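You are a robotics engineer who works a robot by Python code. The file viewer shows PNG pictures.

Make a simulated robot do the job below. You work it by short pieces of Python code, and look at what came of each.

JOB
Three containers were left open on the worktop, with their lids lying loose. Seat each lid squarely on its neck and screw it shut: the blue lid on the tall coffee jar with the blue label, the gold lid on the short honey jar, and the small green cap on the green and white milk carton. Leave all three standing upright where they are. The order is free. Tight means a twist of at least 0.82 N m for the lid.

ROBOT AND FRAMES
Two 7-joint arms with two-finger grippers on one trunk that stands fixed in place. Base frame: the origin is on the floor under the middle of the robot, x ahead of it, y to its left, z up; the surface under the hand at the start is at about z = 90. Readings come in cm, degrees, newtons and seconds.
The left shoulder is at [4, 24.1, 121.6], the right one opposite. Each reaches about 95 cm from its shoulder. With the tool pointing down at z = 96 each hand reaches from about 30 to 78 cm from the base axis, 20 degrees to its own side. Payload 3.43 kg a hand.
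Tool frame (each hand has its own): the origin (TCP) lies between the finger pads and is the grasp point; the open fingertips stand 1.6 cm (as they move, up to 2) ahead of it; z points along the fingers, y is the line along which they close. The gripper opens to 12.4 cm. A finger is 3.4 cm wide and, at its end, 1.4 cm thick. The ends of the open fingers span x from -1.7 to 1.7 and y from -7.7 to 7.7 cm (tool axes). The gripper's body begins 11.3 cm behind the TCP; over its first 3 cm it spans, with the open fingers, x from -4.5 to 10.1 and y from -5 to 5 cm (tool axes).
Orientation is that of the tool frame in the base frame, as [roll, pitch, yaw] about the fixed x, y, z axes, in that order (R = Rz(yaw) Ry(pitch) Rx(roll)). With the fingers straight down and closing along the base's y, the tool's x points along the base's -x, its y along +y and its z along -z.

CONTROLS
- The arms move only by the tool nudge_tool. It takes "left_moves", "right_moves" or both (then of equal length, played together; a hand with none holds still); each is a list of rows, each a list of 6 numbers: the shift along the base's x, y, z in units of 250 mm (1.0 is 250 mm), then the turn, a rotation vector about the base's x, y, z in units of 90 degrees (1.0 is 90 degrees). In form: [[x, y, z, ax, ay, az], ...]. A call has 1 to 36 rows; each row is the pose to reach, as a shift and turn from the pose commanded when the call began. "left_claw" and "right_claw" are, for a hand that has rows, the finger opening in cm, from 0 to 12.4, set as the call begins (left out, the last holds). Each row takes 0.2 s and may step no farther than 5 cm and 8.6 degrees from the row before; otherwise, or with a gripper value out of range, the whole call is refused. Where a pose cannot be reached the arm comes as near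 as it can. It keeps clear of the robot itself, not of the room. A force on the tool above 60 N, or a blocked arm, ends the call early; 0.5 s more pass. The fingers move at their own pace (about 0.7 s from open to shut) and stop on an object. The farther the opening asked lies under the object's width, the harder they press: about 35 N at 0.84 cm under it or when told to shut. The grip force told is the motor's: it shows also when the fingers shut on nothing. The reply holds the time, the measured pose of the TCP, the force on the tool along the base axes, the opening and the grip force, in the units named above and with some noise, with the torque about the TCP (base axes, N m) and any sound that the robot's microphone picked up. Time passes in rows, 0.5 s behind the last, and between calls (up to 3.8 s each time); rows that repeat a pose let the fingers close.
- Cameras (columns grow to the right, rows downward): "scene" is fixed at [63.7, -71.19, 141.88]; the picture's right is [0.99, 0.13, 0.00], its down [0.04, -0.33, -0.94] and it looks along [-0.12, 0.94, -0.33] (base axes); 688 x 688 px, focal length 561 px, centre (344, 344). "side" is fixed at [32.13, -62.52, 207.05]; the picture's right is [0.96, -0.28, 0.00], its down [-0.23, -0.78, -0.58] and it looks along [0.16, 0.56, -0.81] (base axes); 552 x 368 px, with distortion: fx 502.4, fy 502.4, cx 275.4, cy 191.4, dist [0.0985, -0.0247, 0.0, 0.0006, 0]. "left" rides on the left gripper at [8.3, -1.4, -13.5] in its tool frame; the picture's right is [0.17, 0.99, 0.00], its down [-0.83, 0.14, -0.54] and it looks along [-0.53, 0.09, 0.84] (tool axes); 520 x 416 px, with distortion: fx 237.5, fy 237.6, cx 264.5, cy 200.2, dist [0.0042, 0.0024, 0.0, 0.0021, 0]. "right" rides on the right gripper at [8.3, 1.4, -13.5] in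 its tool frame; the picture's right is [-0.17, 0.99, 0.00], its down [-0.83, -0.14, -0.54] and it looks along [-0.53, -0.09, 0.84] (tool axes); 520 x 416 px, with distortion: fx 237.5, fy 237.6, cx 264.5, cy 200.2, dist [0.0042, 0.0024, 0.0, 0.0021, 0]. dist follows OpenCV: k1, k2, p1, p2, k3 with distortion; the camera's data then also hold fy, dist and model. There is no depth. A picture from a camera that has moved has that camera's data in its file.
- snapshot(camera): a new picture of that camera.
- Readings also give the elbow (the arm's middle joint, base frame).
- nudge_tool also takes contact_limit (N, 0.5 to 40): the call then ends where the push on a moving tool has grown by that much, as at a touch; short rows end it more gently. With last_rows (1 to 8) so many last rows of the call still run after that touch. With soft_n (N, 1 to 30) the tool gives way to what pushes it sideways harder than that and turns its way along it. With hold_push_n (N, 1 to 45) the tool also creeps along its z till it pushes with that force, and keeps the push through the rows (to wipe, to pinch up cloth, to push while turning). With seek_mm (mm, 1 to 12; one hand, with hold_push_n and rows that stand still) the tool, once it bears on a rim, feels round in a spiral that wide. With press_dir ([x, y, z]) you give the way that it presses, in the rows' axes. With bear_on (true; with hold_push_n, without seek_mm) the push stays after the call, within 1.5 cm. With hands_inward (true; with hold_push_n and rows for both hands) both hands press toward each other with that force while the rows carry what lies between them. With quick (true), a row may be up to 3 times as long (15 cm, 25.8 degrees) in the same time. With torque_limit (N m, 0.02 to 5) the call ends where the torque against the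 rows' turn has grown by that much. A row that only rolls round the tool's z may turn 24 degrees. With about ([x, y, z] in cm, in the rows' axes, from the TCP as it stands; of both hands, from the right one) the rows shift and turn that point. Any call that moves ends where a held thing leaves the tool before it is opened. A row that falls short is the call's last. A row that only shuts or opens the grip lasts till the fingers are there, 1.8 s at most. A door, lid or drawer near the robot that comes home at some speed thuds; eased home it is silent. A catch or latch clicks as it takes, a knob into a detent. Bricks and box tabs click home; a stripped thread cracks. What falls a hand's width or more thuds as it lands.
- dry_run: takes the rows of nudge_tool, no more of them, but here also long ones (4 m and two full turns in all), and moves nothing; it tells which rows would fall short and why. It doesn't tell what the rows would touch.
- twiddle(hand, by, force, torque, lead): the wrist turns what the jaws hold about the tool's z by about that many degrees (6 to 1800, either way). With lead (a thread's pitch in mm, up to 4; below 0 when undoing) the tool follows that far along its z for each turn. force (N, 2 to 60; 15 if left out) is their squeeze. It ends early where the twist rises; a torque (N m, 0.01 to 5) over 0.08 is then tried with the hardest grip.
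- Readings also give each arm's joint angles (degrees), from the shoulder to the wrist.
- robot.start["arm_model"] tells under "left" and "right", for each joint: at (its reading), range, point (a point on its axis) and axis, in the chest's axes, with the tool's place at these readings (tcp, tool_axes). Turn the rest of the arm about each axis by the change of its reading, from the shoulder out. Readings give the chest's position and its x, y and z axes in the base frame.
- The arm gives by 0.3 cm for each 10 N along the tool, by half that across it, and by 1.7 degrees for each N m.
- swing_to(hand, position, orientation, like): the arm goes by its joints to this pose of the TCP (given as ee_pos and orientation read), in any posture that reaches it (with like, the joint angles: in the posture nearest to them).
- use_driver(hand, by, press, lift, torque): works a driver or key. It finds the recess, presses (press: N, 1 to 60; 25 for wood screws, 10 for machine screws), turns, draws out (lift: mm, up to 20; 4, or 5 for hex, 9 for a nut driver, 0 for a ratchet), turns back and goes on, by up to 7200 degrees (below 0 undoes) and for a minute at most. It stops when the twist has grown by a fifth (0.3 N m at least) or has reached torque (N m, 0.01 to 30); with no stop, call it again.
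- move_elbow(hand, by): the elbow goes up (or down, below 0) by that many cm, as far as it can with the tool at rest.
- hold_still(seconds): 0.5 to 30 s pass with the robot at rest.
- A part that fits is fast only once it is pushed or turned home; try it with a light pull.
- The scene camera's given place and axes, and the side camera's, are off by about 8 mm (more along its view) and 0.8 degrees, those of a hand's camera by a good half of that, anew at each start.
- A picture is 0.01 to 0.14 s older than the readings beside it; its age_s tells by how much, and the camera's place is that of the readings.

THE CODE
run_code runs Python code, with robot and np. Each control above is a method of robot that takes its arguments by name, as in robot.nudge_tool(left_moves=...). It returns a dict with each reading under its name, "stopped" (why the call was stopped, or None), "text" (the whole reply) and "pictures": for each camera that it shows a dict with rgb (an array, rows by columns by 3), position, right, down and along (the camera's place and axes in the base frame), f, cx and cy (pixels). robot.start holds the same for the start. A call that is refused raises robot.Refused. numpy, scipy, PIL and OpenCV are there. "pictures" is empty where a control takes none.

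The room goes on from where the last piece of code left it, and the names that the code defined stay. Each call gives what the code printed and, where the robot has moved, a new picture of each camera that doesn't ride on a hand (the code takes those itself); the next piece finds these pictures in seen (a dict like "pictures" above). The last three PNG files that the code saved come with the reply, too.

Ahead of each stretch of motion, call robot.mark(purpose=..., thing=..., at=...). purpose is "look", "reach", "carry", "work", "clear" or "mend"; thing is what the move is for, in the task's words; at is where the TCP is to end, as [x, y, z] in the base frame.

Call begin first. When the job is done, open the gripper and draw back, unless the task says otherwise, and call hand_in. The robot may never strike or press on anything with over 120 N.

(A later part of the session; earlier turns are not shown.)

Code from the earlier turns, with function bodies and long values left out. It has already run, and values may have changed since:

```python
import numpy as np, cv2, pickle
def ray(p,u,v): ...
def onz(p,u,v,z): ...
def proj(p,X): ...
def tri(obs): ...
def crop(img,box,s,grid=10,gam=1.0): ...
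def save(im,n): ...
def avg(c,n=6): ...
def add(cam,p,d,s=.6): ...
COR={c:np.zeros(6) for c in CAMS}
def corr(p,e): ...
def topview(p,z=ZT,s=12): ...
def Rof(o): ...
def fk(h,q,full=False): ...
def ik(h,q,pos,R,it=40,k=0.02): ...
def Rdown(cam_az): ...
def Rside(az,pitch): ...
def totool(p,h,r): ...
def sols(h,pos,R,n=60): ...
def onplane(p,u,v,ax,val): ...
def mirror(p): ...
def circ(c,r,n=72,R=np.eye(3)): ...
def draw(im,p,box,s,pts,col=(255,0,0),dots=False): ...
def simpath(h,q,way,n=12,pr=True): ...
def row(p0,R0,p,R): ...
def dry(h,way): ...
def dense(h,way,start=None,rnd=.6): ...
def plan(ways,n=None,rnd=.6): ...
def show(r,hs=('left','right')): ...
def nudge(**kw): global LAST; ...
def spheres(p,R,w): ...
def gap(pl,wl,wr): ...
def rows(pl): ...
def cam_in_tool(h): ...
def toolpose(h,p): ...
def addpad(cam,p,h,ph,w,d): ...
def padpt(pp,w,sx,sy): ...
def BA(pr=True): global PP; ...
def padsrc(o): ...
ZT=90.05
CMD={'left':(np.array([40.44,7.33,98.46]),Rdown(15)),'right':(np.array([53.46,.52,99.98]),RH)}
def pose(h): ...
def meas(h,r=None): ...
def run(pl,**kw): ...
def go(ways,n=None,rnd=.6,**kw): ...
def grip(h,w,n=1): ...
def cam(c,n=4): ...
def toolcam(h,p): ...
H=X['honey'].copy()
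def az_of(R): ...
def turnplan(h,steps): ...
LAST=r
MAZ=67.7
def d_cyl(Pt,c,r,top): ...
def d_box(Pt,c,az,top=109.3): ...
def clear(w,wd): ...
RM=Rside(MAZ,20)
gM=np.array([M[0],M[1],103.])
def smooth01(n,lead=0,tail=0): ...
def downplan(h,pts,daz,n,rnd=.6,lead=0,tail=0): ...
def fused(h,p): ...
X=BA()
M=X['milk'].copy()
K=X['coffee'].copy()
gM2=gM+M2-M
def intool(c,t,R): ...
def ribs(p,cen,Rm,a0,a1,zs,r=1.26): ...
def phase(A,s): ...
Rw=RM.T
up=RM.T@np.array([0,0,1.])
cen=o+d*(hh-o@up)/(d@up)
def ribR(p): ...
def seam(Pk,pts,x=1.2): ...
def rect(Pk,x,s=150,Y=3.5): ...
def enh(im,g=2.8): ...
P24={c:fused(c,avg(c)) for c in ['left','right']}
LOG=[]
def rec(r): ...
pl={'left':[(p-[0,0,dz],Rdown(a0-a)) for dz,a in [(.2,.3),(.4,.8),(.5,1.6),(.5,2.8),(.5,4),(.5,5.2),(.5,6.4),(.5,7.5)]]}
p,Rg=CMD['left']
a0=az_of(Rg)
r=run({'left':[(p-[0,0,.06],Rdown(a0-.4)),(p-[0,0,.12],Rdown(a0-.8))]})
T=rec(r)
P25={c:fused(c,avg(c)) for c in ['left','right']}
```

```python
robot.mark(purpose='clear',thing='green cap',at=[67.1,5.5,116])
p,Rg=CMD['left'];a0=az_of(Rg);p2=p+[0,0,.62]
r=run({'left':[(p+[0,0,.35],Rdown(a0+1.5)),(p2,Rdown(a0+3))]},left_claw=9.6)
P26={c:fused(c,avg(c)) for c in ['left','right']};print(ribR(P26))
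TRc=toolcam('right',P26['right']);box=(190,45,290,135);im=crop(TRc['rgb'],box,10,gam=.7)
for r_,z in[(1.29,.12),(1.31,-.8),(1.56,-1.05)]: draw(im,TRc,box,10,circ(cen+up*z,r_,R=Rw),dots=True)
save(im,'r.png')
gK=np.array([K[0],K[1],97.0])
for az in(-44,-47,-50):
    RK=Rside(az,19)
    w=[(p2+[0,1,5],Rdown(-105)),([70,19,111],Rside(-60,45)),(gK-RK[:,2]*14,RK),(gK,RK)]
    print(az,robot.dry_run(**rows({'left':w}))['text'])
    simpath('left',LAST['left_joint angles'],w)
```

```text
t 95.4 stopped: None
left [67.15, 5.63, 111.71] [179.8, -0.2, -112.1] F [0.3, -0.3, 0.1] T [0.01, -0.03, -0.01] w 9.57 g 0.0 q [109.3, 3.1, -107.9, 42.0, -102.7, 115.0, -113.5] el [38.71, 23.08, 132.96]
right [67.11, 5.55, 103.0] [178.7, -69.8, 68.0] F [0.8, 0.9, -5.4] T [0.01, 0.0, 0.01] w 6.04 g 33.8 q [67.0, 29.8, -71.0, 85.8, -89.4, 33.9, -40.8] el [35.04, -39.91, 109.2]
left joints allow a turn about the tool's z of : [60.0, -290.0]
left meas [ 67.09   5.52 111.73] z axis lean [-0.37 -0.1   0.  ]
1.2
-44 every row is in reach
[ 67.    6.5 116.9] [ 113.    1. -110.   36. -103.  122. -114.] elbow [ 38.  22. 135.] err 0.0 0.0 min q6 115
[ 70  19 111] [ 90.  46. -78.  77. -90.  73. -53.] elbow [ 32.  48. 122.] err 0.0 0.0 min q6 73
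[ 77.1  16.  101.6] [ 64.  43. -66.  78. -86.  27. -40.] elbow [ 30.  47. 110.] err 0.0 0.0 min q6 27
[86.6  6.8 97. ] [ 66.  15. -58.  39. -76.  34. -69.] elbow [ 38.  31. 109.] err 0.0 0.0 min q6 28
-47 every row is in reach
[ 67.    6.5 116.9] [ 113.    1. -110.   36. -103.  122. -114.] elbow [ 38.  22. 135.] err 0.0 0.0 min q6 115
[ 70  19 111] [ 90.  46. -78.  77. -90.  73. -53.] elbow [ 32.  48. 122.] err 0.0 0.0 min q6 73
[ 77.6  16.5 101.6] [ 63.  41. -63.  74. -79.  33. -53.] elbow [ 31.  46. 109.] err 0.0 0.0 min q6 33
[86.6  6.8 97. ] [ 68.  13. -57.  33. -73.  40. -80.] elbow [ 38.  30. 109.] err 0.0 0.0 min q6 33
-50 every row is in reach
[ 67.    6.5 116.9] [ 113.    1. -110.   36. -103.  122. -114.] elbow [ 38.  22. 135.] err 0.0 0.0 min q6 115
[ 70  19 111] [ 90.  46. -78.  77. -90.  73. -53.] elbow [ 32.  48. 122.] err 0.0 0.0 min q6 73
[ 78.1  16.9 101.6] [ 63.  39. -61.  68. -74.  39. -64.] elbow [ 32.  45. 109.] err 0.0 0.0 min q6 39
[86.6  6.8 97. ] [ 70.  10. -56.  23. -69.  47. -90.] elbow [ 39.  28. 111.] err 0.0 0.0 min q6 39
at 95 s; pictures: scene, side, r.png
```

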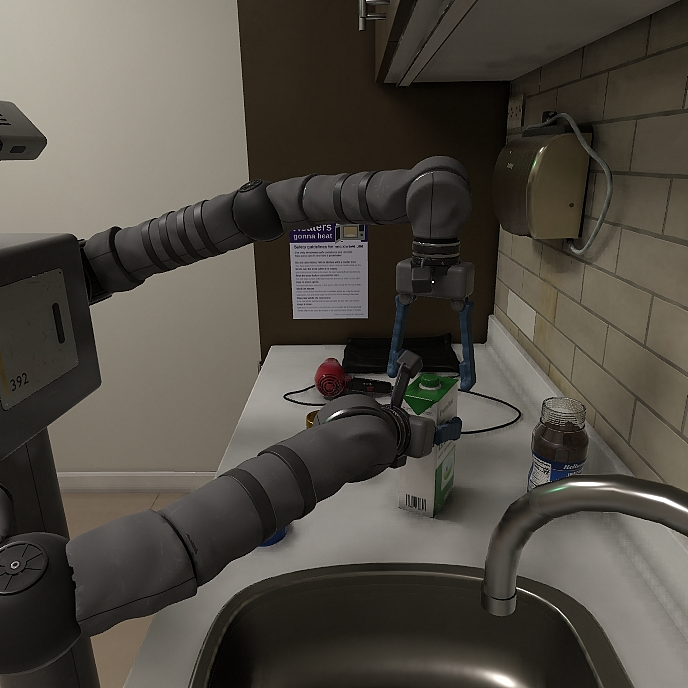

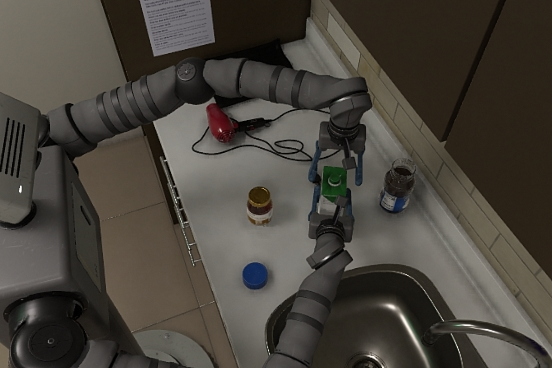

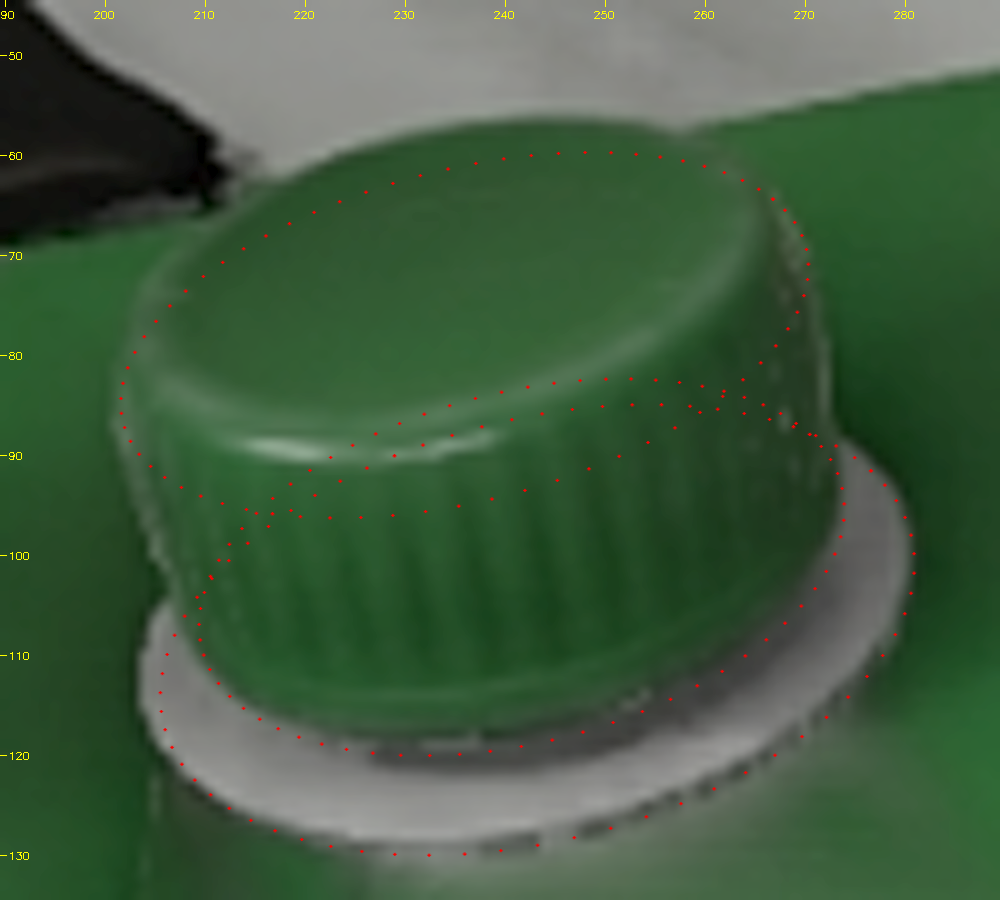

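```python
def handpts(p,R,w):
    L=[]
    for sg in(1,-1):
        for z in np.linspace(1.9,-10,13):
            yo=np.interp(z,[-9.5,1.2],[5.5,w/2+1.55]);yi=np.interp(z,[-9.5,-2,1.2],[3.0,w*.36+1.08,w/2])
            for x in(-1.7,1.7): L+= [(x,sg*yo,z),(x,sg*yi,z)]
        for z in(-11.3,-13,-15,-17):
            for x in(-4.5,0,3): L+=[(x,sg*5.1,z),(x,0,z)]
    L+=[(10.5,y,z) for y in(-2.7,2.7) for z in(-12.8,-16)]
    return p+np.array(L)@R.T
def wallx(y): return 94.0-(y-4)*.137
def clear2(w,wd,skip=()):
    o={k:[] for k in['honey','carton','coffee','table','upstand'] if k not in skip}
    for p,R in w:
        a=handpts(p,R,wd)
        d=dict(honey=d_cyl(a,H,3.4,99.9),carton=np.minimum(d_box(a,M,MAZ),d_cyl(a,M,1.4,110.7)),coffee=d_cyl(a,K,4.05,106.2),table=a[:,2]-ZT,upstand=wallx(a[:,1])-a[:,0])
        for k in o:o[k].append(d[k].min())
    for k in o: print(k,np.round(o[k],1))
RK=Rside(-48,19);latK=np.array([np.cos(np.radians(42)),np.sin(np.radians(42)),0])
preK=gK-RK[:,2]*10+latK*.8
wL=[(CMD['left'][0]+[-.3,1.5,4.3],Rdown(-105)),([70,19,113],Rside(-65,52)),(gK-RK[:,2]*15+latK*1.8+[0,0,1],Rside(-50,23)),(preK,RK)]
pL=plan({'left':wL},rnd=.8,n=20)['left']
pR=plan({'right':[(gM2+[0,0,.8],RM),(gM+[0,0,.8],RM),(gM-[0,0,.1],RM)]},n=13,rnd=.08)['right'];pR=[CMD['right']]*(len(pL)-len(pR))+pR
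pl={'left':pL,'right':pR};print(gap(pl,9.6,6));clear2(pL,9.6)
print(np.array([np.r_[a[0],b[0]] for a,b in zip(pl['left'],pl['right'])]).round(1))
print(robot.dry_run(**rows(pl))['text'])
clear2([(preK+(gK-RK[:,2]*4-preK)*s,RK) for s in np.linspace(0,1,5)]+[(gK-RK[:,2]*s,RK) for s in(3,2,1,0)],9.6)
```

```text
[5.7 7.3 8.6 8.9 9.  8.9 8.9 8.8 8.7 8.8 9.  8.8 8.1 7.4 6.9 6.7 6.8 6.1 5.  4.6]
honey [14.1 15.  15.7 15.7 15.4 15.1 15.  14.9 14.9 15.1 15.2 15.4 15.8 16.5 17.2 17.7 17.2 16.6 16.  15.7]
carton [0.2 1.6 3.  3.4 4.1 4.6 5.1 5.9 7.  6.9 6.7 6.1 5.2 4.1 3.6 3.9 3.9 3.  2.3 2.2]
coffee [10.2 10.9 11.6 11.7 11.6 11.4 11.3 11.4 11.7 12.1 12.5 12.4 11.8 10.9 10.1  9.4  8.4  6.2  4.8  4.1]
table [20.7 22.1 23.2 23.1 22.7 22.2 21.8 21.4 21.1 20.8 20.3 19.4 18.  16.3 14.6 12.8 11.   9.4  8.4  8. ]
upstand [20.  20.  19.8 19.3 18.8 18.3 17.8 17.4 16.7 16.1 15.4 14.4 13.1 11.7 10.3  8.8  7.3  6.1  5.4  5.1]
[[ 67.    5.9 112.7  67.    5.5 103. ]
 [ 67.    6.6 114.2  67.    5.5 103. ]
 [ 67.1   7.9 115.4  67.    5.5 103. ]
 [ 67.3   9.2 115.5  67.    5.5 103. ]
 [ 67.7  10.4 115.2  67.    5.5 103. ]
 [ 68.   11.7 114.9  67.    5.5 103. ]
 [ 68.4  12.9 114.6  67.    5.5 103. ]
 [ 68.7  14.2 114.3  67.    5.5 103.2]
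 [ 69.   15.5 113.9  67.1   5.5 103.5]
 [ 69.4  16.7 113.6  67.5   5.3 103.8]
 [ 69.9  17.8 113.   68.    5.2 103.8]
 [ 70.7  18.5 112.1  68.5   5.  103.8]
 [ 71.9  18.8 110.7  69.    4.9 103.8]
 [ 73.4  18.8 109.   69.6   4.7 103.8]
 [ 74.8  18.7 107.2  70.1   4.6 103.8]
 [ 76.4  18.5 105.4  70.6   4.4 103.8]
 [ 78.   17.8 103.5  71.1   4.3 103.8]
 [ 79.6  16.3 101.7  71.4   4.2 103.4]
 [ 80.4  15.  100.7  71.5   4.2 103.1]
 [ 80.9  14.3 100.3  71.5   4.2 102.9]]
every row is in reach
honey [15.7 15.7 15.8 16.1 16.4 16.8 17.2 17.7 18.2]
carton [2.2 2.  1.9 1.8 1.7 1.8 1.9 2.  2. ]
coffee [4.1 3.  2.1 1.4 1.  0.8 0.7 0.7 0.6]
table [8.  7.5 7.  6.5 6.  5.7 5.4 5.  4.7]
upstand [5.1 4.4 3.8 3.2 2.5 2.  1.4 0.9 0.4]
at 95 s; pictures: scene, side
```

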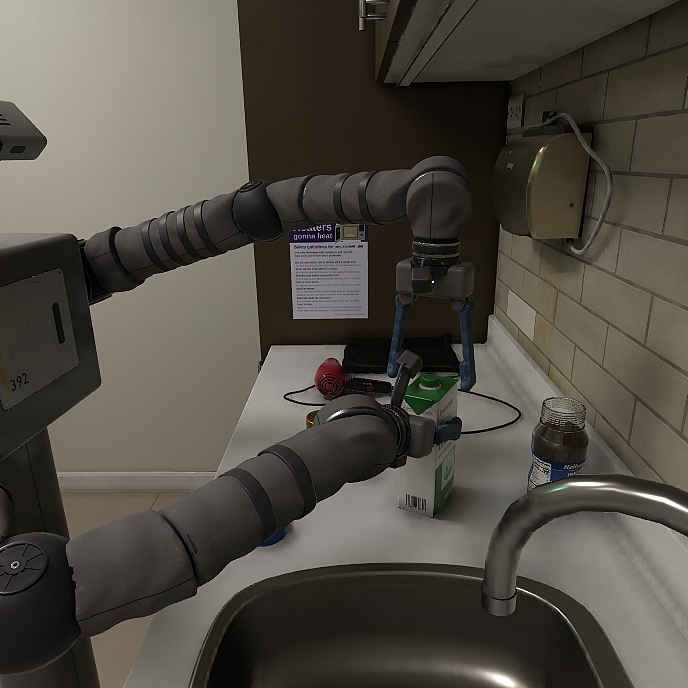

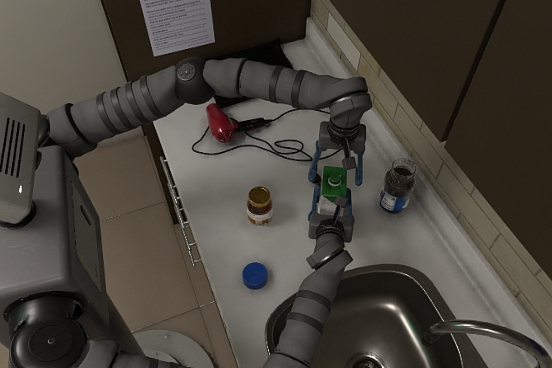

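```python
robot.mark(purpose='carry',thing='milk carton',at=[float(gM[0]),float(gM[1]),102.9])
r=run(pl)
P27={c:fused(c,avg(c)) for c in ['left','right']}
c=corr(P27['left'],COR['left']);box=(0,0,520,416);im=crop(c['rgb'],box,2,grid=20,gam=.7)
for r_,hh in[(2.9,0),(4,6),(3.6,9.5),(4,13),(3.9,15.5)]: draw(im,c,box,2,circ(K-[0,0,hh],r_,n=36),dots=True)
ys=np.linspace(-10,22,33)
draw(im,c,box,2,np.c_[wallx(ys),ys,0*ys+ZT],(0,255,0),dots=True)
save(im,'l.png')
c=corr(P27['right'],COR['right']);im=crop(c['rgb'],box,2,grid=20,gam=.7)
ys=np.linspace(-10,70,41);draw(im,c,box,2,np.c_[wallx(ys),ys,0*ys+ZT],(0,255,0),dots=True)
save(im,'r.png')
```

```text
t 100.0 stopped: None
left [80.87, 14.37, 100.17] [176.1, -71.0, -44.5] F [-0.7, 0.2, 0.9] T [-0.02, 0.02, 0.03] w 9.57 g 0.1 q [63.3, 32.6, -59.5, 61.0, -76.5, 38.7, -63.0] el [33.47, 41.83, 108.59]
right [71.45, 4.27, 102.89] [178.6, -69.9, 68.0] F [0.4, -0.1, -6.2] T [0.05, 0.0, 0.02] w 6.04 g 33.8 q [67.0, 25.7, -67.0, 74.0, -82.3, 40.2, -55.4] el [36.1, -37.42, 109.21]
left joints allow a turn about the tool's z of : [110.0, -310.0]
right joints allow a turn about the tool's z of : [310.0, -110.0]
left meas [ 80.87  14.37 100.14] z axis lean [-0.35 -0.33  0.03]
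right meas [ 71.42   4.23 103.  ] z axis lean [ 1.04 -0.45 -0.03]
at 100 s; pictures: scene, side, l.png, r.png
```

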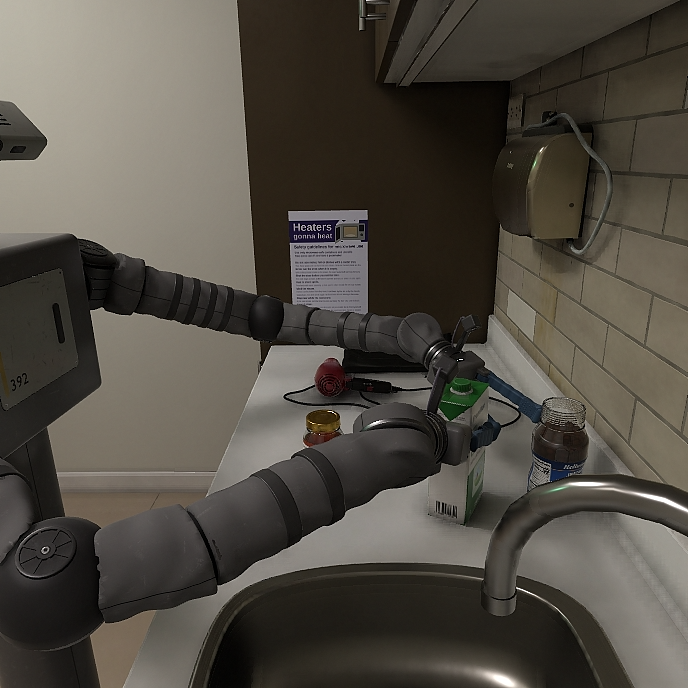

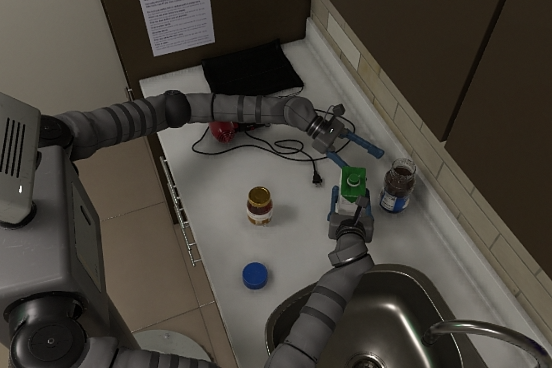

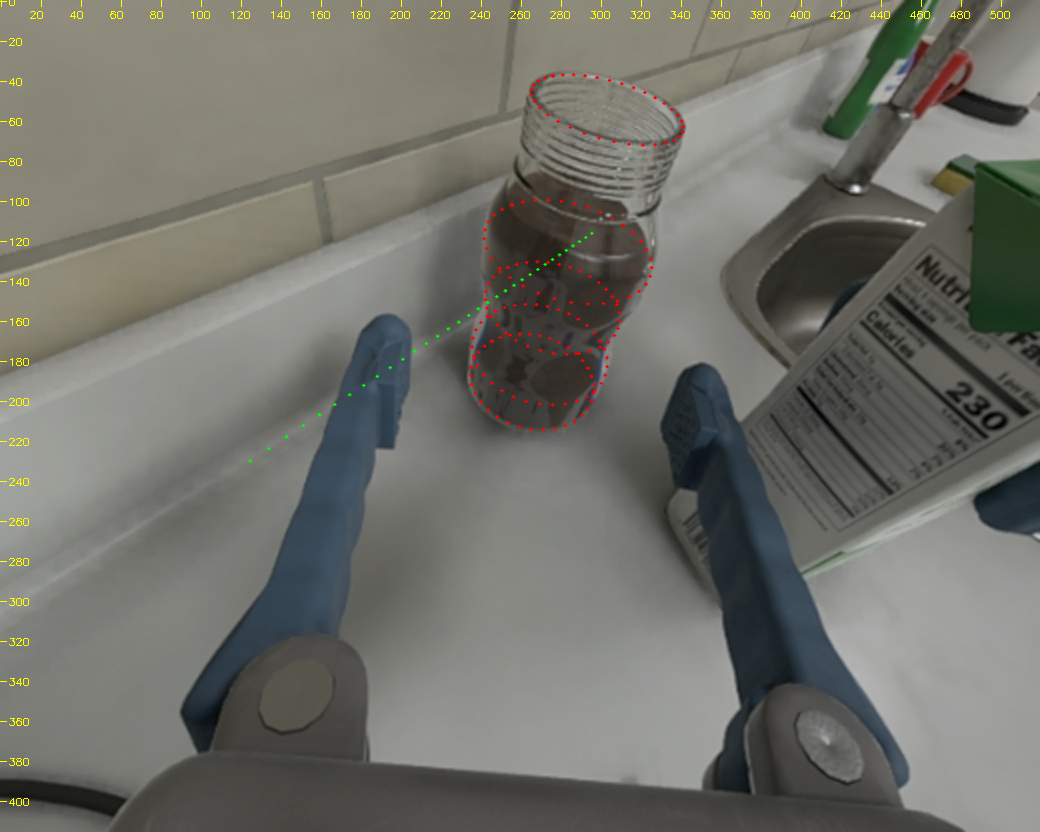

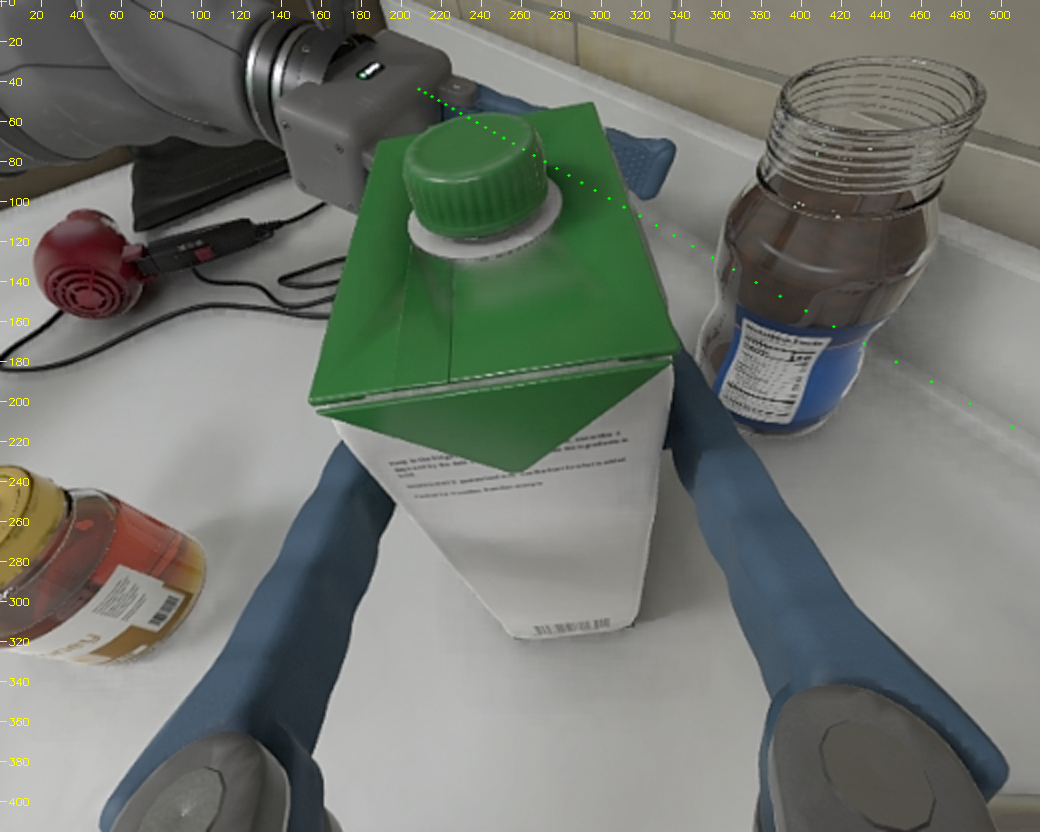

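```python
B=X['blue'].copy()
pR=plan({'right':[(gM-RM[:,2]*12,Rside(70,24)),([50,-6,103.5],Rside(125,72)),([B[0],B[1],100.5],Rdown(150)),([B[0],B[1],97.5],Rdown(152))]},rnd=.7)['right']
pL=plan({'left':[(gK-RK[:,2]*5,RK),(gK,RK)]},n=11)['left'];pL=[CMD['left']]*(len(pR)-len(pL))+pL
pl={'left':pL,'right':pR};print(gap(pl,9,8.4));clear2(pR,8.4);clear2(pL,9.0)
t=robot.dry_run(**rows(pl))['text'];print(t)
if t.startswith('every') and gap(pl,9,8.4).min()>1.5:
    robot.mark(purpose='clear',thing='milk carton',at=[float(v) for v in gM-RM[:,2]*12])
    r=grip('right',8.4)
    robot.mark(purpose='reach',thing='blue lid',at=[float(B[0]),float(B[1]),92.4])
    r=run(pl,left_claw=9.0)
    P28={c:fused(c,avg(c)) for c in ['left','right']}
    c=corr(P28['left'],COR['left']);box=(0,0,520,416);im=crop(c['rgb'],box,2,grid=20,gam=.7)
    for r_,hh in[(2.9,0),(4,6),(3.9,15.5)]: draw(im,c,box,2,circ(K-[0,0,hh],r_,n=36),dots=True)
    save(im,'l.png')
    c=corr(P28['right'],COR['right']);box=(190,105,340,230);im=crop(c['rgb'],box,7,gam=.7)
    for hh in(.1,2.5): draw(im,c,box,7,circ(B-[0,0,hh],3.15),dots=True)
    draw(im,c,box,7,[B],dots=True);save(im,'r.png')
```

```text
[ 6.3  8.7 12.5 15.9 16.8 17.1 17.5 18.1 18.9 20.  21.3 22.7 23.8 24.8 25.7 26.4 27.  27.3]
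honey [14.4 14.7 15.7 17.  16.5 15.7 15.1 15.  15.  15.  13.6 12.2 10.9 10.   9.5  9.5  9.6  9.7]
carton [ 0.9  1.2  1.3  3.6  4.2  4.4  4.6  4.9  6.   7.8  9.7 11.3 12.8 14.1 15.  16.3 17.2 17.4]
coffee [ 6.   7.8 10.7 14.  15.7 17.  18.5 20.2 22.  24.  25.7 27.4 28.9 30.2 31.4 32.9 33.6 33.8]
table [11.  11.9 13.2 14.2 13.8 13.2 12.7 12.2 11.8 11.5 11.3 11.1 10.8 10.2  9.5  8.6  6.8  5.6]
upstand [16.9 18.1 19.9 22.2 24.4 26.4 28.4 30.3 32.2 33.7 34.5 35.5 36.9 38.7 40.8 43.1 44.5 44.9]
honey [15.7 15.7 15.7 15.7 15.7 15.7 15.7 15.7 15.7 15.7 15.8 16.  16.3 16.7 17.2 17.7 18.  18.2]
carton [2.5 2.5 2.5 2.5 2.5 2.5 2.5 2.4 2.3 2.2 2.1 2.  2.  2.  2.  2.  2.1 2.1]
coffee [4.  4.  4.  4.  4.  4.  4.  3.7 3.1 2.4 1.7 1.1 0.7 0.5 0.4 0.4 0.4 0.3]
table [8.  8.  8.  8.  8.  8.  8.  7.9 7.6 7.3 6.9 6.5 6.2 5.8 5.5 5.1 4.8 4.7]
upstand [5.3 5.3 5.3 5.3 5.3 5.3 5.3 5.2 4.9 4.4 3.9 3.4 2.9 2.4 1.8 1.2 0.8 0.6]
every row is in reach
t 100.8 stopped: None
left [80.86, 14.4, 100.16] [176.4, -71.0, -44.6] F [0.7, -1.0, 0.2] T [0.0, 0.0, 0.01] w 9.57 g 0.0 q [63.3, 32.6, -59.5, 61.0, -76.5, 38.7, -63.0] el [33.47, 41.83, 108.59]
right [71.45, 4.28, 102.87] [178.5, -69.9, 68.2] F [-0.2, -0.4, -0.4] T [0.01, -0.04, 0.04] w 8.45 g 0.0 q [67.0, 25.6, -66.9, 73.9, -82.2, 40.2, -55.5] el [36.1, -37.42, 109.21]
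left_mean force : [0.25, 0.1, -0.18]
right_mean force : [0.39, 0.32, -2.74]
right joints allow a turn about the tool's z of : [310.0, -110.0]
right meas [ 71.44   4.26 103.01] z axis lean [ 1.02 -0.42  0.02]
t 104.9 stopped: None
left [86.58, 6.95, 96.9] [176.2, -71.1, -44.6] F [0.2, 0.3, -1.1] T [0.02, 0.0, -0.01] w 8.99 g 0.1 q [68.3, 11.4, -55.0, 28.7, -72.1, 43.9, -83.5] el [38.68, 28.74, 109.95]
right [43.7, -4.89, 97.57] [179.1, 0.2, 152.2] F [0.2, 0.3, 0.2] T [0.02, 0.02, -0.01] w 8.45 g 0.0 q [101.0, 26.4, -101.7, 113.2, -112.6, 94.8, -95.4] el [37.54, -37.89, 127.53]
left joints allow a turn about the tool's z of : [90.0, -260.0]
right joints allow a turn about the tool's z of : [300.0, -80.0]
left meas [86.57  6.93 96.97] z axis lean [-0.35 -0.34  0.07]
right meas [43.68 -4.88 97.56] z axis lean [0.58 0.77 0.01]
at 105 s; pictures: scene, side, l.png, r.png
```

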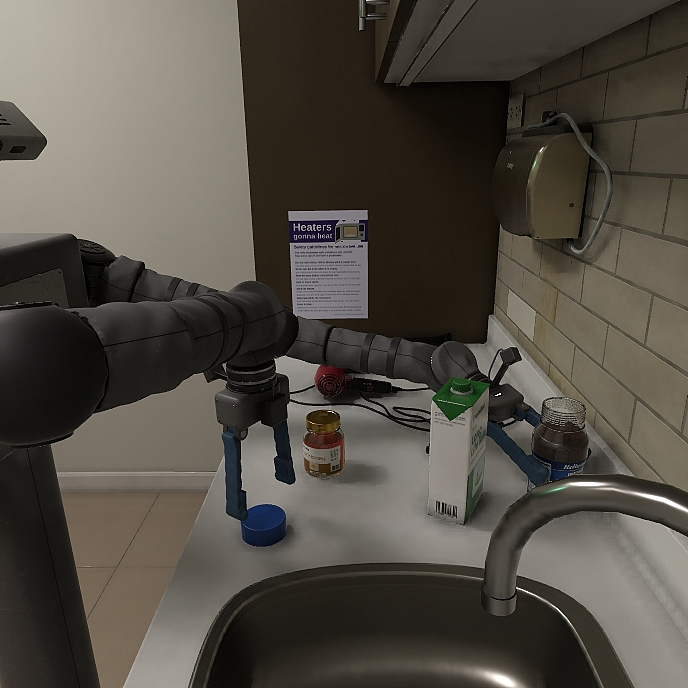

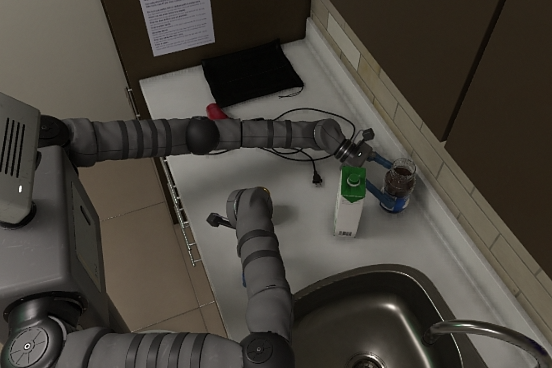

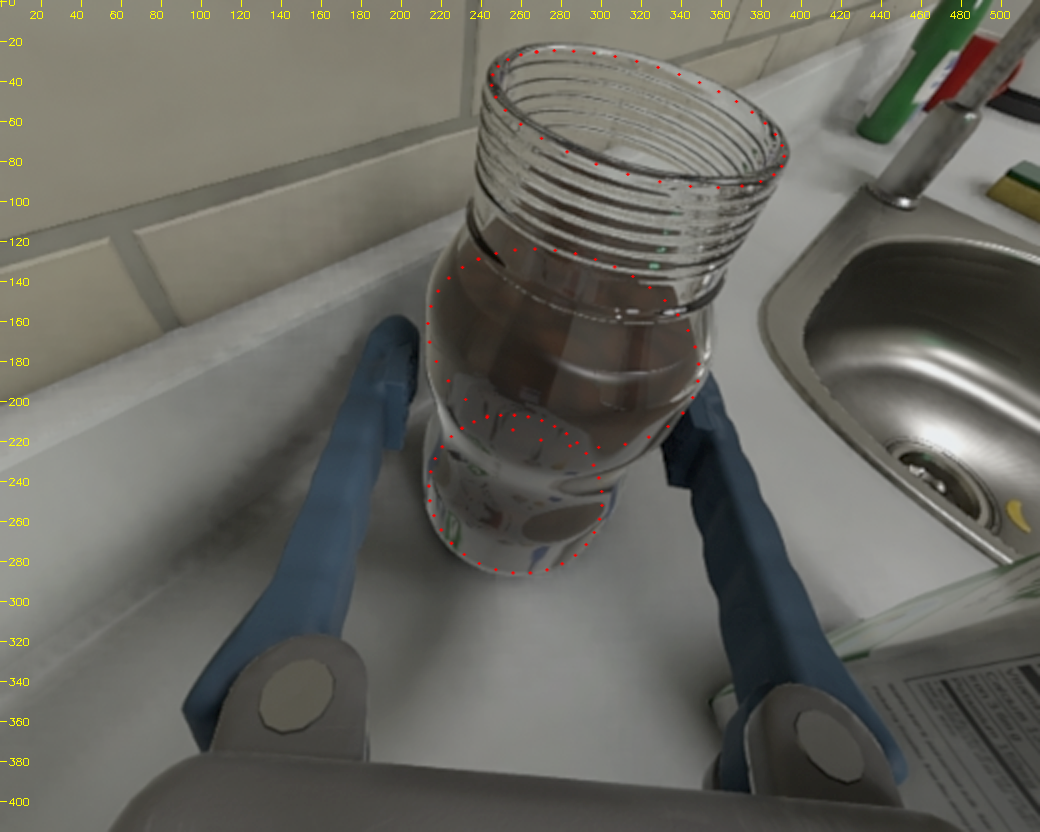

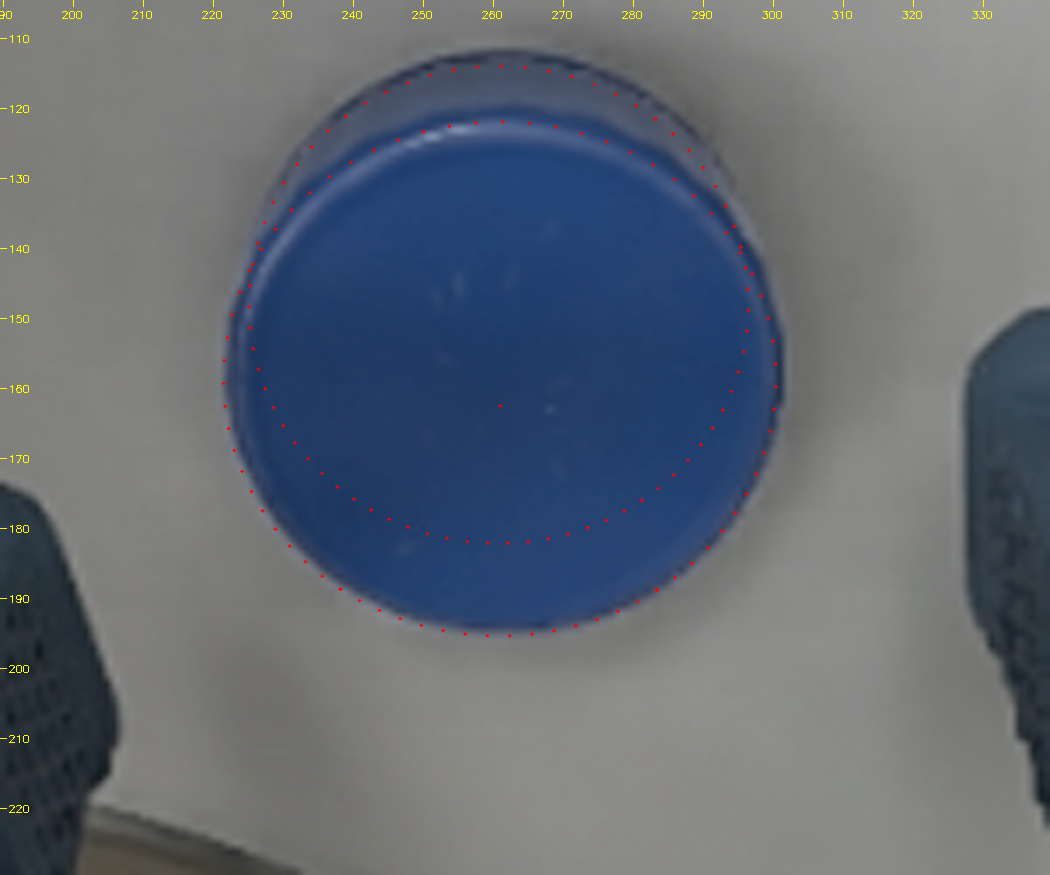

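```python
B=np.array([43.61,-4.92,92.55])
CMD['right']=meas('right')
pR=plan({'right':[([B[0],B[1],92.4],Rdown(152))]},n=5)['right']
r=run({'right':pR,'left':[CMD['left']]*5},left_claw=6.0)
r=grip('right',5.0)
P29={c:fused(c,avg(c)) for c in ['left','right']}
c=corr(P29['left'],COR['left']);box=(0,0,520,416);im=crop(c['rgb'],box,2,grid=20,gam=.7)
for r_,hh in[(2.9,-.1),(4,6),(3.9,15.5)]: draw(im,c,box,2,circ(K-[0,0,hh],r_,n=36),dots=True)
save(im,'l.png')
c=toolcam('right',P29['right']);box=(190,130,340,255);im=crop(c['rgb'],box,7,gam=.7)
for z in(0,2.35): draw(im,c,box,7,circ([0,0,z],3.18),dots=True)
save(im,'r.png')
```

```text
t 106.3 stopped: None
left [86.56, 6.75, 96.86] [176.6, -71.0, -44.7] F [-0.8, -0.8, -0.6] T [-0.03, -0.05, 0.0] w 7.57 g 34.8 q [68.3, 11.3, -55.1, 28.8, -72.2, 43.7, -83.4] el [38.64, 28.67, 109.97]
right [43.53, -4.86, 92.29] [179.7, 0.0, 152.1] F [-0.6, -0.5, -1.0] T [0.0, 0.02, -0.04] w 8.45 g 0.0 q [96.3, 25.4, -104.8, 112.3, -116.4, 91.2, -93.0] el [38.59, -37.39, 124.55]
left joints allow a turn about the tool's z of : [90.0, -260.0]
right joints allow a turn about the tool's z of : [290.0, -80.0]
right meas [43.53 -4.88 92.39] z axis lean [0.08 0.25 0.  ]
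left meas [86.63  6.78 96.95] z axis lean [-0.26 -0.25  0.05]
t 107.1 stopped: None
left [86.56, 6.75, 96.86] [176.6, -71.0, -44.8] F [-0.2, 0.0, -0.1] T [0.01, -0.08, -0.04] w 7.57 g 35.2 q [68.3, 11.3, -55.1, 28.8, -72.2, 43.7, -83.4] el [38.64, 28.67, 109.97]
right [43.52, -4.86, 92.27] [179.7, 0.0, 152.1] F [-0.4, 1.0, 1.0] T [-0.02, -0.03, 0.01] w 6.53 g 35.0 q [96.3, 25.4, -104.8, 112.4, -116.4, 91.1, -92.9] el [38.59, -37.39, 124.55]
left_mean force : [-0.67, -0.42, -0.04]
right_mean force : [-0.28, 0.06, -0.18]
right joints allow a turn about the tool's z of : [290.0, -80.0]
right meas [43.51 -4.87 92.38] z axis lean [0.09 0.28 0.  ]
at 107 s; pictures: scene, side, l.png, r.png
```

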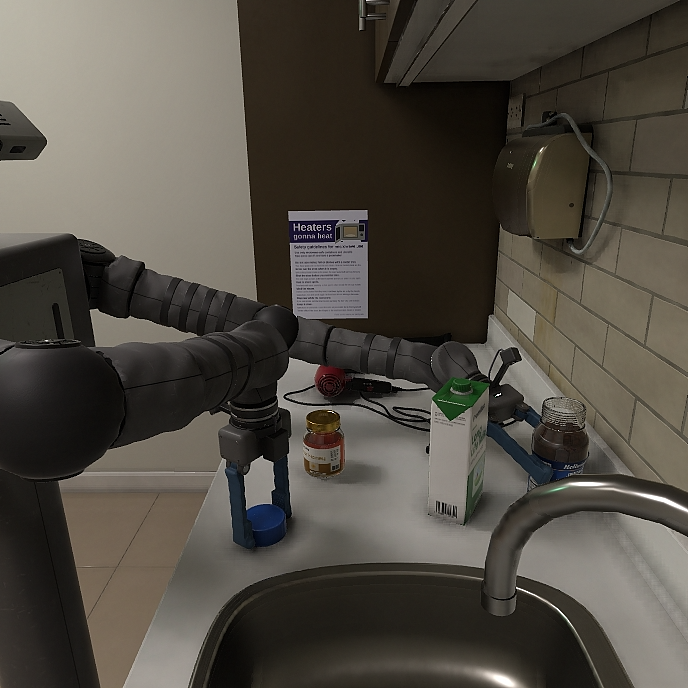

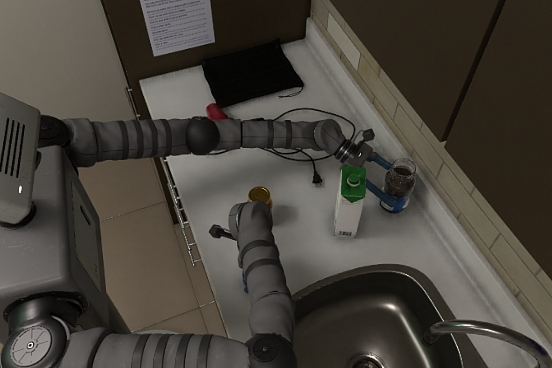

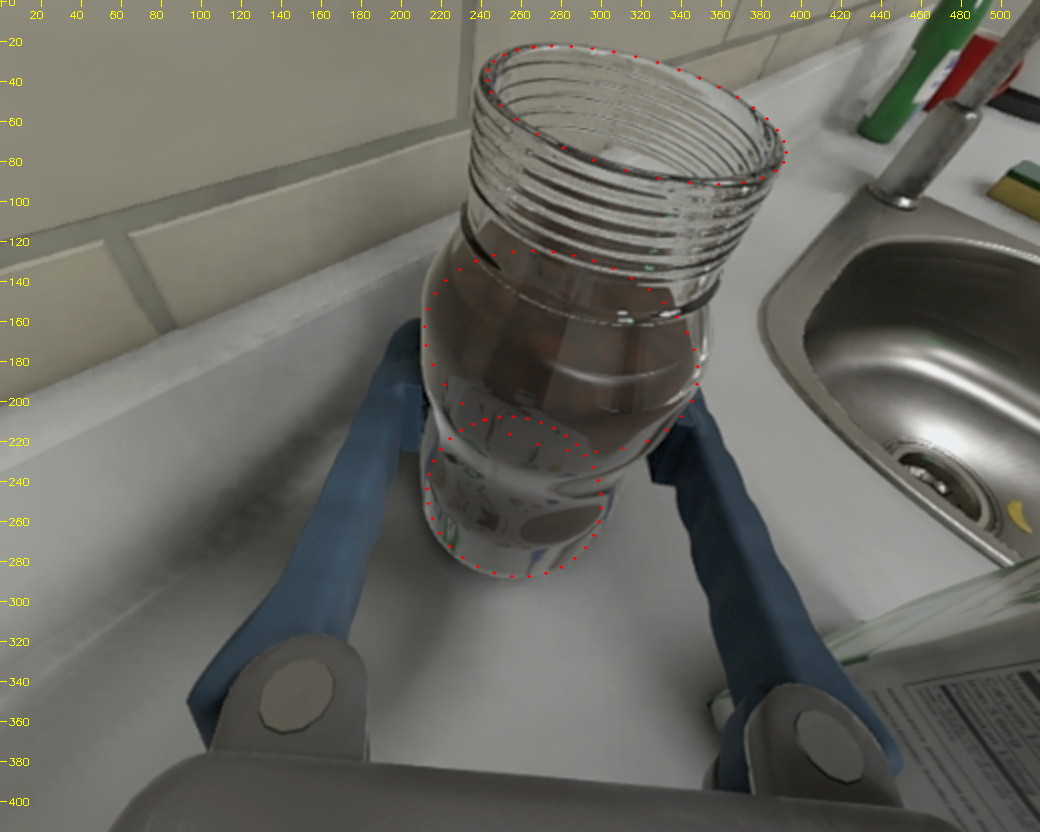

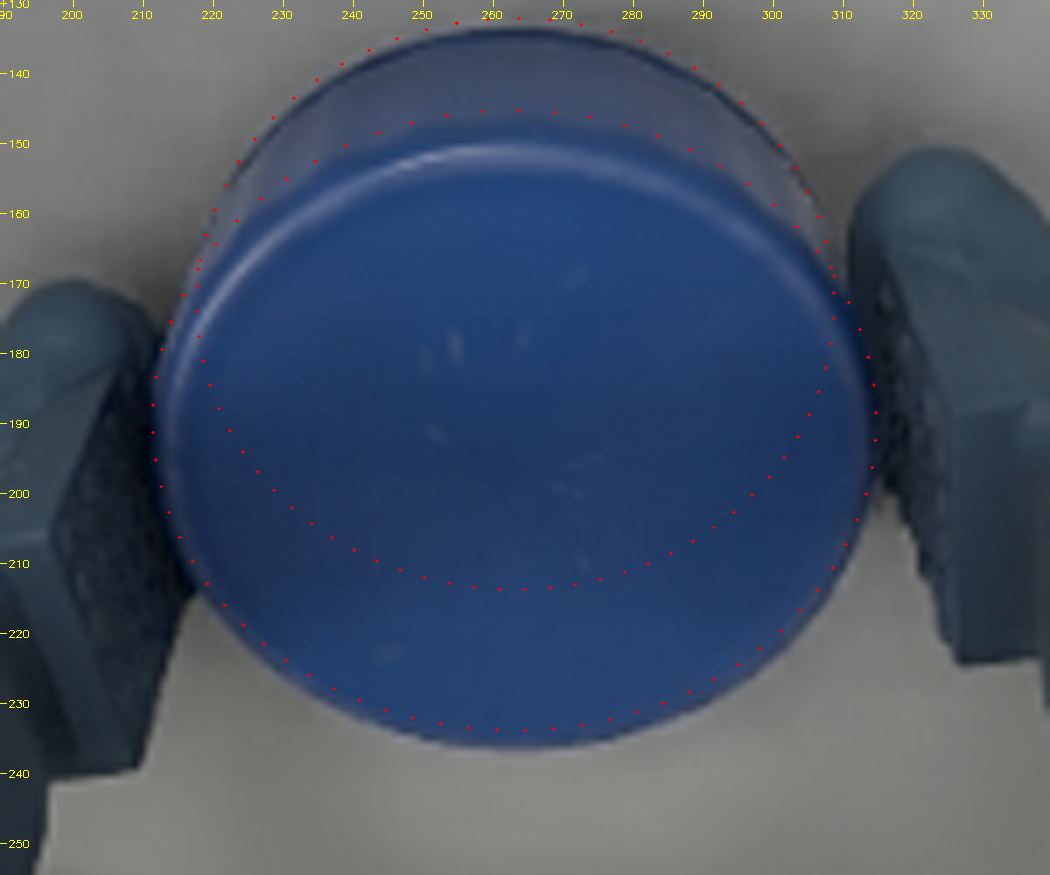

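```python
gK2=np.array([61.0,9.0,96.97]);RK2=Rside(-82,19)
wK=[(gK+[-.3,.4,2.3],RK),([78.5,17,99.5],Rside(-54,19)),([69,18.8,99.5],Rside(-68,19)),([62,15,99.5],Rside(-80,19)),(gK2+[0,.3,2.2],RK2),(gK2,RK2)]
pL=plan({'left':wK},rnd=.35,n=24)['left']
pR=plan({'right':[([44,-4.6,100],Rdown(155)),([52,1.5,110.5],Rdown(165)),([61,9,110.6],Rdown(176)),([61,9,109.7],Rdown(177))]},rnd=.6,n=17)['right']
pL=pL+[pL[-1]]*3;pR=[CMD['right']]*(len(pL)-len(pR))+pR
pl={'left':pL,'right':pR};print(gap(pl,7.6,6.5));clear2(pL,7.6,skip=['coffee'])
J=np.array([p for p,_ in pL]);print('jar-carton',(d_box(J,M,MAZ)-4.1).round(1));print('jar-honey',(d_cyl(J,H,3.4,100)-4.1).round(1))
Lb=np.array([p for p,_ in pR]);print('lid-jar horiz',(np.linalg.norm((Lb-J)[:,:2],axis=1)-6.2).round(1));print('vert',((Lb[:,2]-2.35)-(J[:,2]+9.3)).round(1))
clear2(pR,6.5,skip=['coffee','upstand','table'])
print(robot.dry_run(**rows(pl))['text'])
ex={'left':pL[::2],'right':pR[::2]+[(np.array([61,9,106.3]),Rdown(177-a)) for a in range(0,330,20)]};ex['left']=ex['left']+[pL[-1]]*(len(ex['right'])-len(ex['left']))
print(robot.dry_run(**rows(ex))['text'],gap(ex,7.6,6.5))
q=simpath('left',LAST['left_joint angles'],wK);print(fk('left',q,True)[2].round(0))
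```

```text
[27.2 27.3 27.9 28.6 29.2 29.5 29.9 30.  29.6 28.7 27.6 26.3 24.8 23.1 20.8 18.1 15.4 13.  11.   9.5  8.6  8.2  7.2  5.3  3.8  3.   2.7]
honey [18.1 17.9 17.4 17.  16.7 16.6 16.7 16.9 16.9 16.1 15.2 14.3 13.2 11.9 10.3  8.7  7.   5.3  3.9  3.   2.4  1.9  1.8  1.8  1.8  1.8  1.8]
carton [2.3 2.3 2.5 2.6 2.7 2.8 2.8 3.2 3.8 3.9 3.6 4.  5.1 6.2 7.2 7.  6.  5.3 4.5 3.8 3.3 3.  2.8 2.8 2.8 2.8 2.8]
table [5.3 6.3 7.  7.1 7.1 7.1 7.2 7.2 7.2 7.2 7.2 7.2 7.2 7.2 7.2 7.2 7.2 7.2 7.2 7.1 7.  6.3 5.3 4.7 4.7 4.7 4.7]
upstand [ 1.3  1.6  2.4  3.3  4.1  5.   5.9  6.8  8.   9.5 11.1 12.8 14.5 16.3 18.1 19.8 21.5 23.3 24.8 25.6 26.2 26.6 26.8 26.8 26.8 26.8 26.8]
jar-carton [6.6 6.3 5.4 4.6 4.2 4.1 4.3 4.9 5.5 5.5 5.2 4.9 4.8 4.9 4.9 4.8 4.9 5.3 5.6 5.4 5.  4.7 4.6 4.5 4.5 4.5 4.5]
jar-honey [29.8 29.4 28.3 27.  25.8 24.7 23.6 22.6 21.4 19.9 18.3 16.7 15.  13.4 11.7 10.   8.3  6.6  5.2  4.5  4.3  4.4  4.5  4.5  4.5  4.5  4.5]
lid-jar horiz [38.3 38.1 37.5 36.9 36.4 36.  35.6 35.2 34.7 33.7 32.5 31.2 29.8 28.2 25.8 22.8 19.6 16.4 13.2  9.9  6.5  3.1  0.4 -1.9 -4.1 -5.5 -6.2]
vert [-16.8 -17.8 -18.5 -18.6 -18.6 -18.7 -18.7 -18.7 -18.7 -18.7 -18.  -16.5 -14.3 -12.2 -10.2  -8.4  -6.8  -5.2  -3.6  -2.   -0.9   0.2   1.4   1.9   1.7   1.4
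   1.1]
honey [10.  10.  10.  10.  10.  10.  10.  10.  10.  10.  10.1 10.1 10.1  9.8  9.2  8.1  7.4  7.1  7.5  8.2  8.8  9.   9.2  9.5  9.9 10.1 10.2]
carton [17.5 17.5 17.5 17.5 17.5 17.5 17.5 17.5 17.5 17.5 17.5 17.4 17.2 16.9 16.3 15.6 15.1 14.9 14.5 13.6 12.6 11.6 10.   8.3  6.7  5.8  5.4]
every row is in reach
every row is in reach [27.2 27.9 29.2 29.9 29.6 27.6 24.8 20.8 15.4 11.   8.6  7.2  3.8  2.7  2.9  3.5  4.4  4.9  5.1  4.8  4.4  3.4  2.8  2.9  3.5  4.4  4.9  5.1  4.8  4.4  3.4]
[86.3  7.2 99.3] [ 69.  15. -58.  37. -75.  41. -76.] elbow [ 38.  31. 110.] err 0.0 0.0 min q6 41
[78.5 17.  99.5] [ 61.  35. -56.  60. -72.  48. -76.] elbow [ 32.  43. 108.] err 0.0 0.0 min q6 41
[69.  18.8 99.5] [ 56.  45. -54.  72. -67.  61. -89.] elbow [ 28.  48. 108.] err 0.0 0.0 min q6 49
[62.  15.  99.5] [ 54.  48. -56.  80. -67.  68. -93.] elbow [ 27.  49. 107.] err 0.0 0.0 min q6 62
[61.   9.3 99.2] [ 55.  44. -58.  84. -69.  63. -88.] elbow [ 28.  48. 107.] err 0.0 0.0 min q6 63
[61.  9. 97.] [ 53.  43. -58.  82. -68.  63. -90.] elbow [ 28.  47. 106.] err 0.0 0.0 min q6 63
[[  4.  17. 122.]
 [  4.  24. 122.]
 [ 10.  32. 117.]
 [ 28.  47. 106.]
 [ 39.  44. 104.]
 [ 58.  32. 105.]
 [ 59.  27. 103.]]
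at 107 s; pictures: scene, side
```

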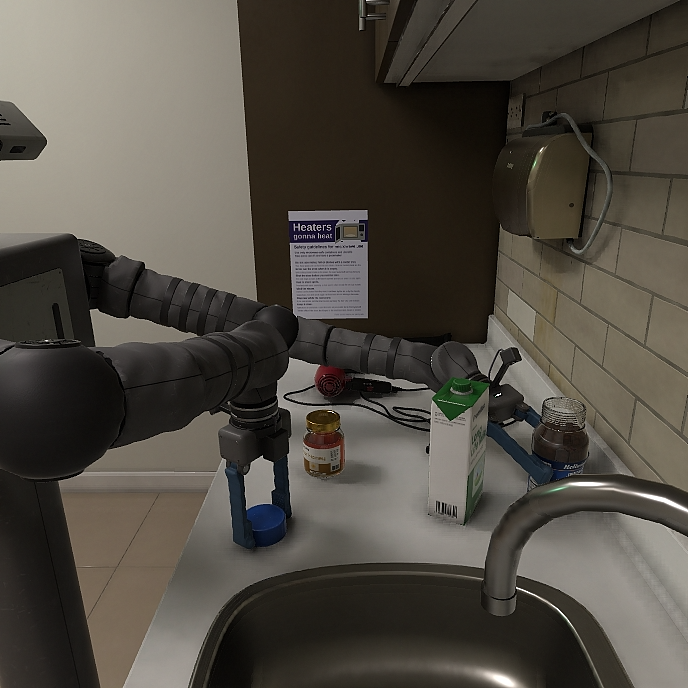

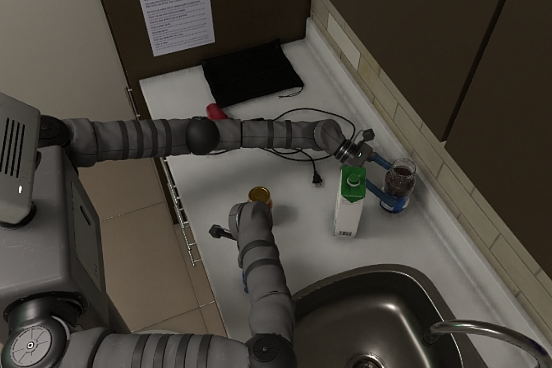

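```python
pl={'left':pL+[pL[-1]]*2,'right':[CMD['right']]*2+pR}
robot.mark(purpose='carry',thing='coffee jar',at=[61,9,97])
r=run(pl)
P30={c:fused(c,avg(c)) for c in ['left','right']}
t0,R0=toolpose('left',P29['left']);t1,R1_=toolpose('left',P30['left']);Kt=R0.T@(K+[0,0,.1]-t0);K2=t1+R1_@Kt;print('neck',K2,'jar axis',np.degrees(R1_@R0.T@[0,0,1])[:2])
tr,Rr=toolpose('right',P30['right'])
c=corr(P30['left'],COR['left']);box=(190,0,450,220);im=crop(c['rgb'],box,4,grid=20,gam=.7)
for r_,hh in[(2.9,0),(4,6)]: draw(im,c,box,4,circ(K2-[0,0,hh],r_),dots=True)
draw(im,c,box,4,circ(tr+Rr@[-.13,0,2.35],3.18),(0,255,0),dots=True)
save(im,'l.png')
c=corr(P30['right'],COR['right']);box=(180,70,350,255);im=crop(c['rgb'],box,6,gam=.7)
for r_,hh in[(2.9,0),(3.0,2.7),(4.05,6.5),(3.9,15.5)]: draw(im,c,box,6,circ(K2-[0,0,hh],r_),dots=True)
for z in(0,2.35): draw(im,c,box,6,circ(tr+Rr@[-.13,0,z],3.18),(0,255,0),dots=True)
save(im,'r.png');print('lid',tr+Rr@[-.13,0,2.35])
```

```text
t 113.4 stopped: None
left [61.03, 8.95, 96.88] [176.7, -71.1, -79.0] F [-0.4, 0.0, -1.3] T [-0.01, 0.0, 0.01] w 7.57 g 35.0 q [52.9, 42.3, -57.3, 81.6, -68.9, 63.6, -90.0] el [28.24, 46.85, 105.26]
right [60.97, 8.98, 109.65] [179.9, 0.0, 177.1] F [0.0, 0.3, -1.1] T [0.0, -0.03, 0.0] w 6.53 g 35.2 q [109.1, -9.5, -106.3, 44.3, -98.8, 110.3, -161.5] el [37.81, -15.1, 132.39]
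left joints allow a turn about the tool's z of : [80.0, -320.0]
right joints allow a turn about the tool's z of : [340.0, -10.0]
left meas [61.03  8.99 96.93] z axis lean [-0.4  -0.08  0.08]
right meas [ 60.91   9.02 109.6 ] z axis lean [-0.02  0.04  0.  ]
neck [ 61.00650745   8.99958743 106.22187003] jar axis [-0.0353198   0.03667151]
lid [ 61.04201842   9.01852214 107.24803786]
at 113 s; pictures: scene, side, l.png, r.png
```

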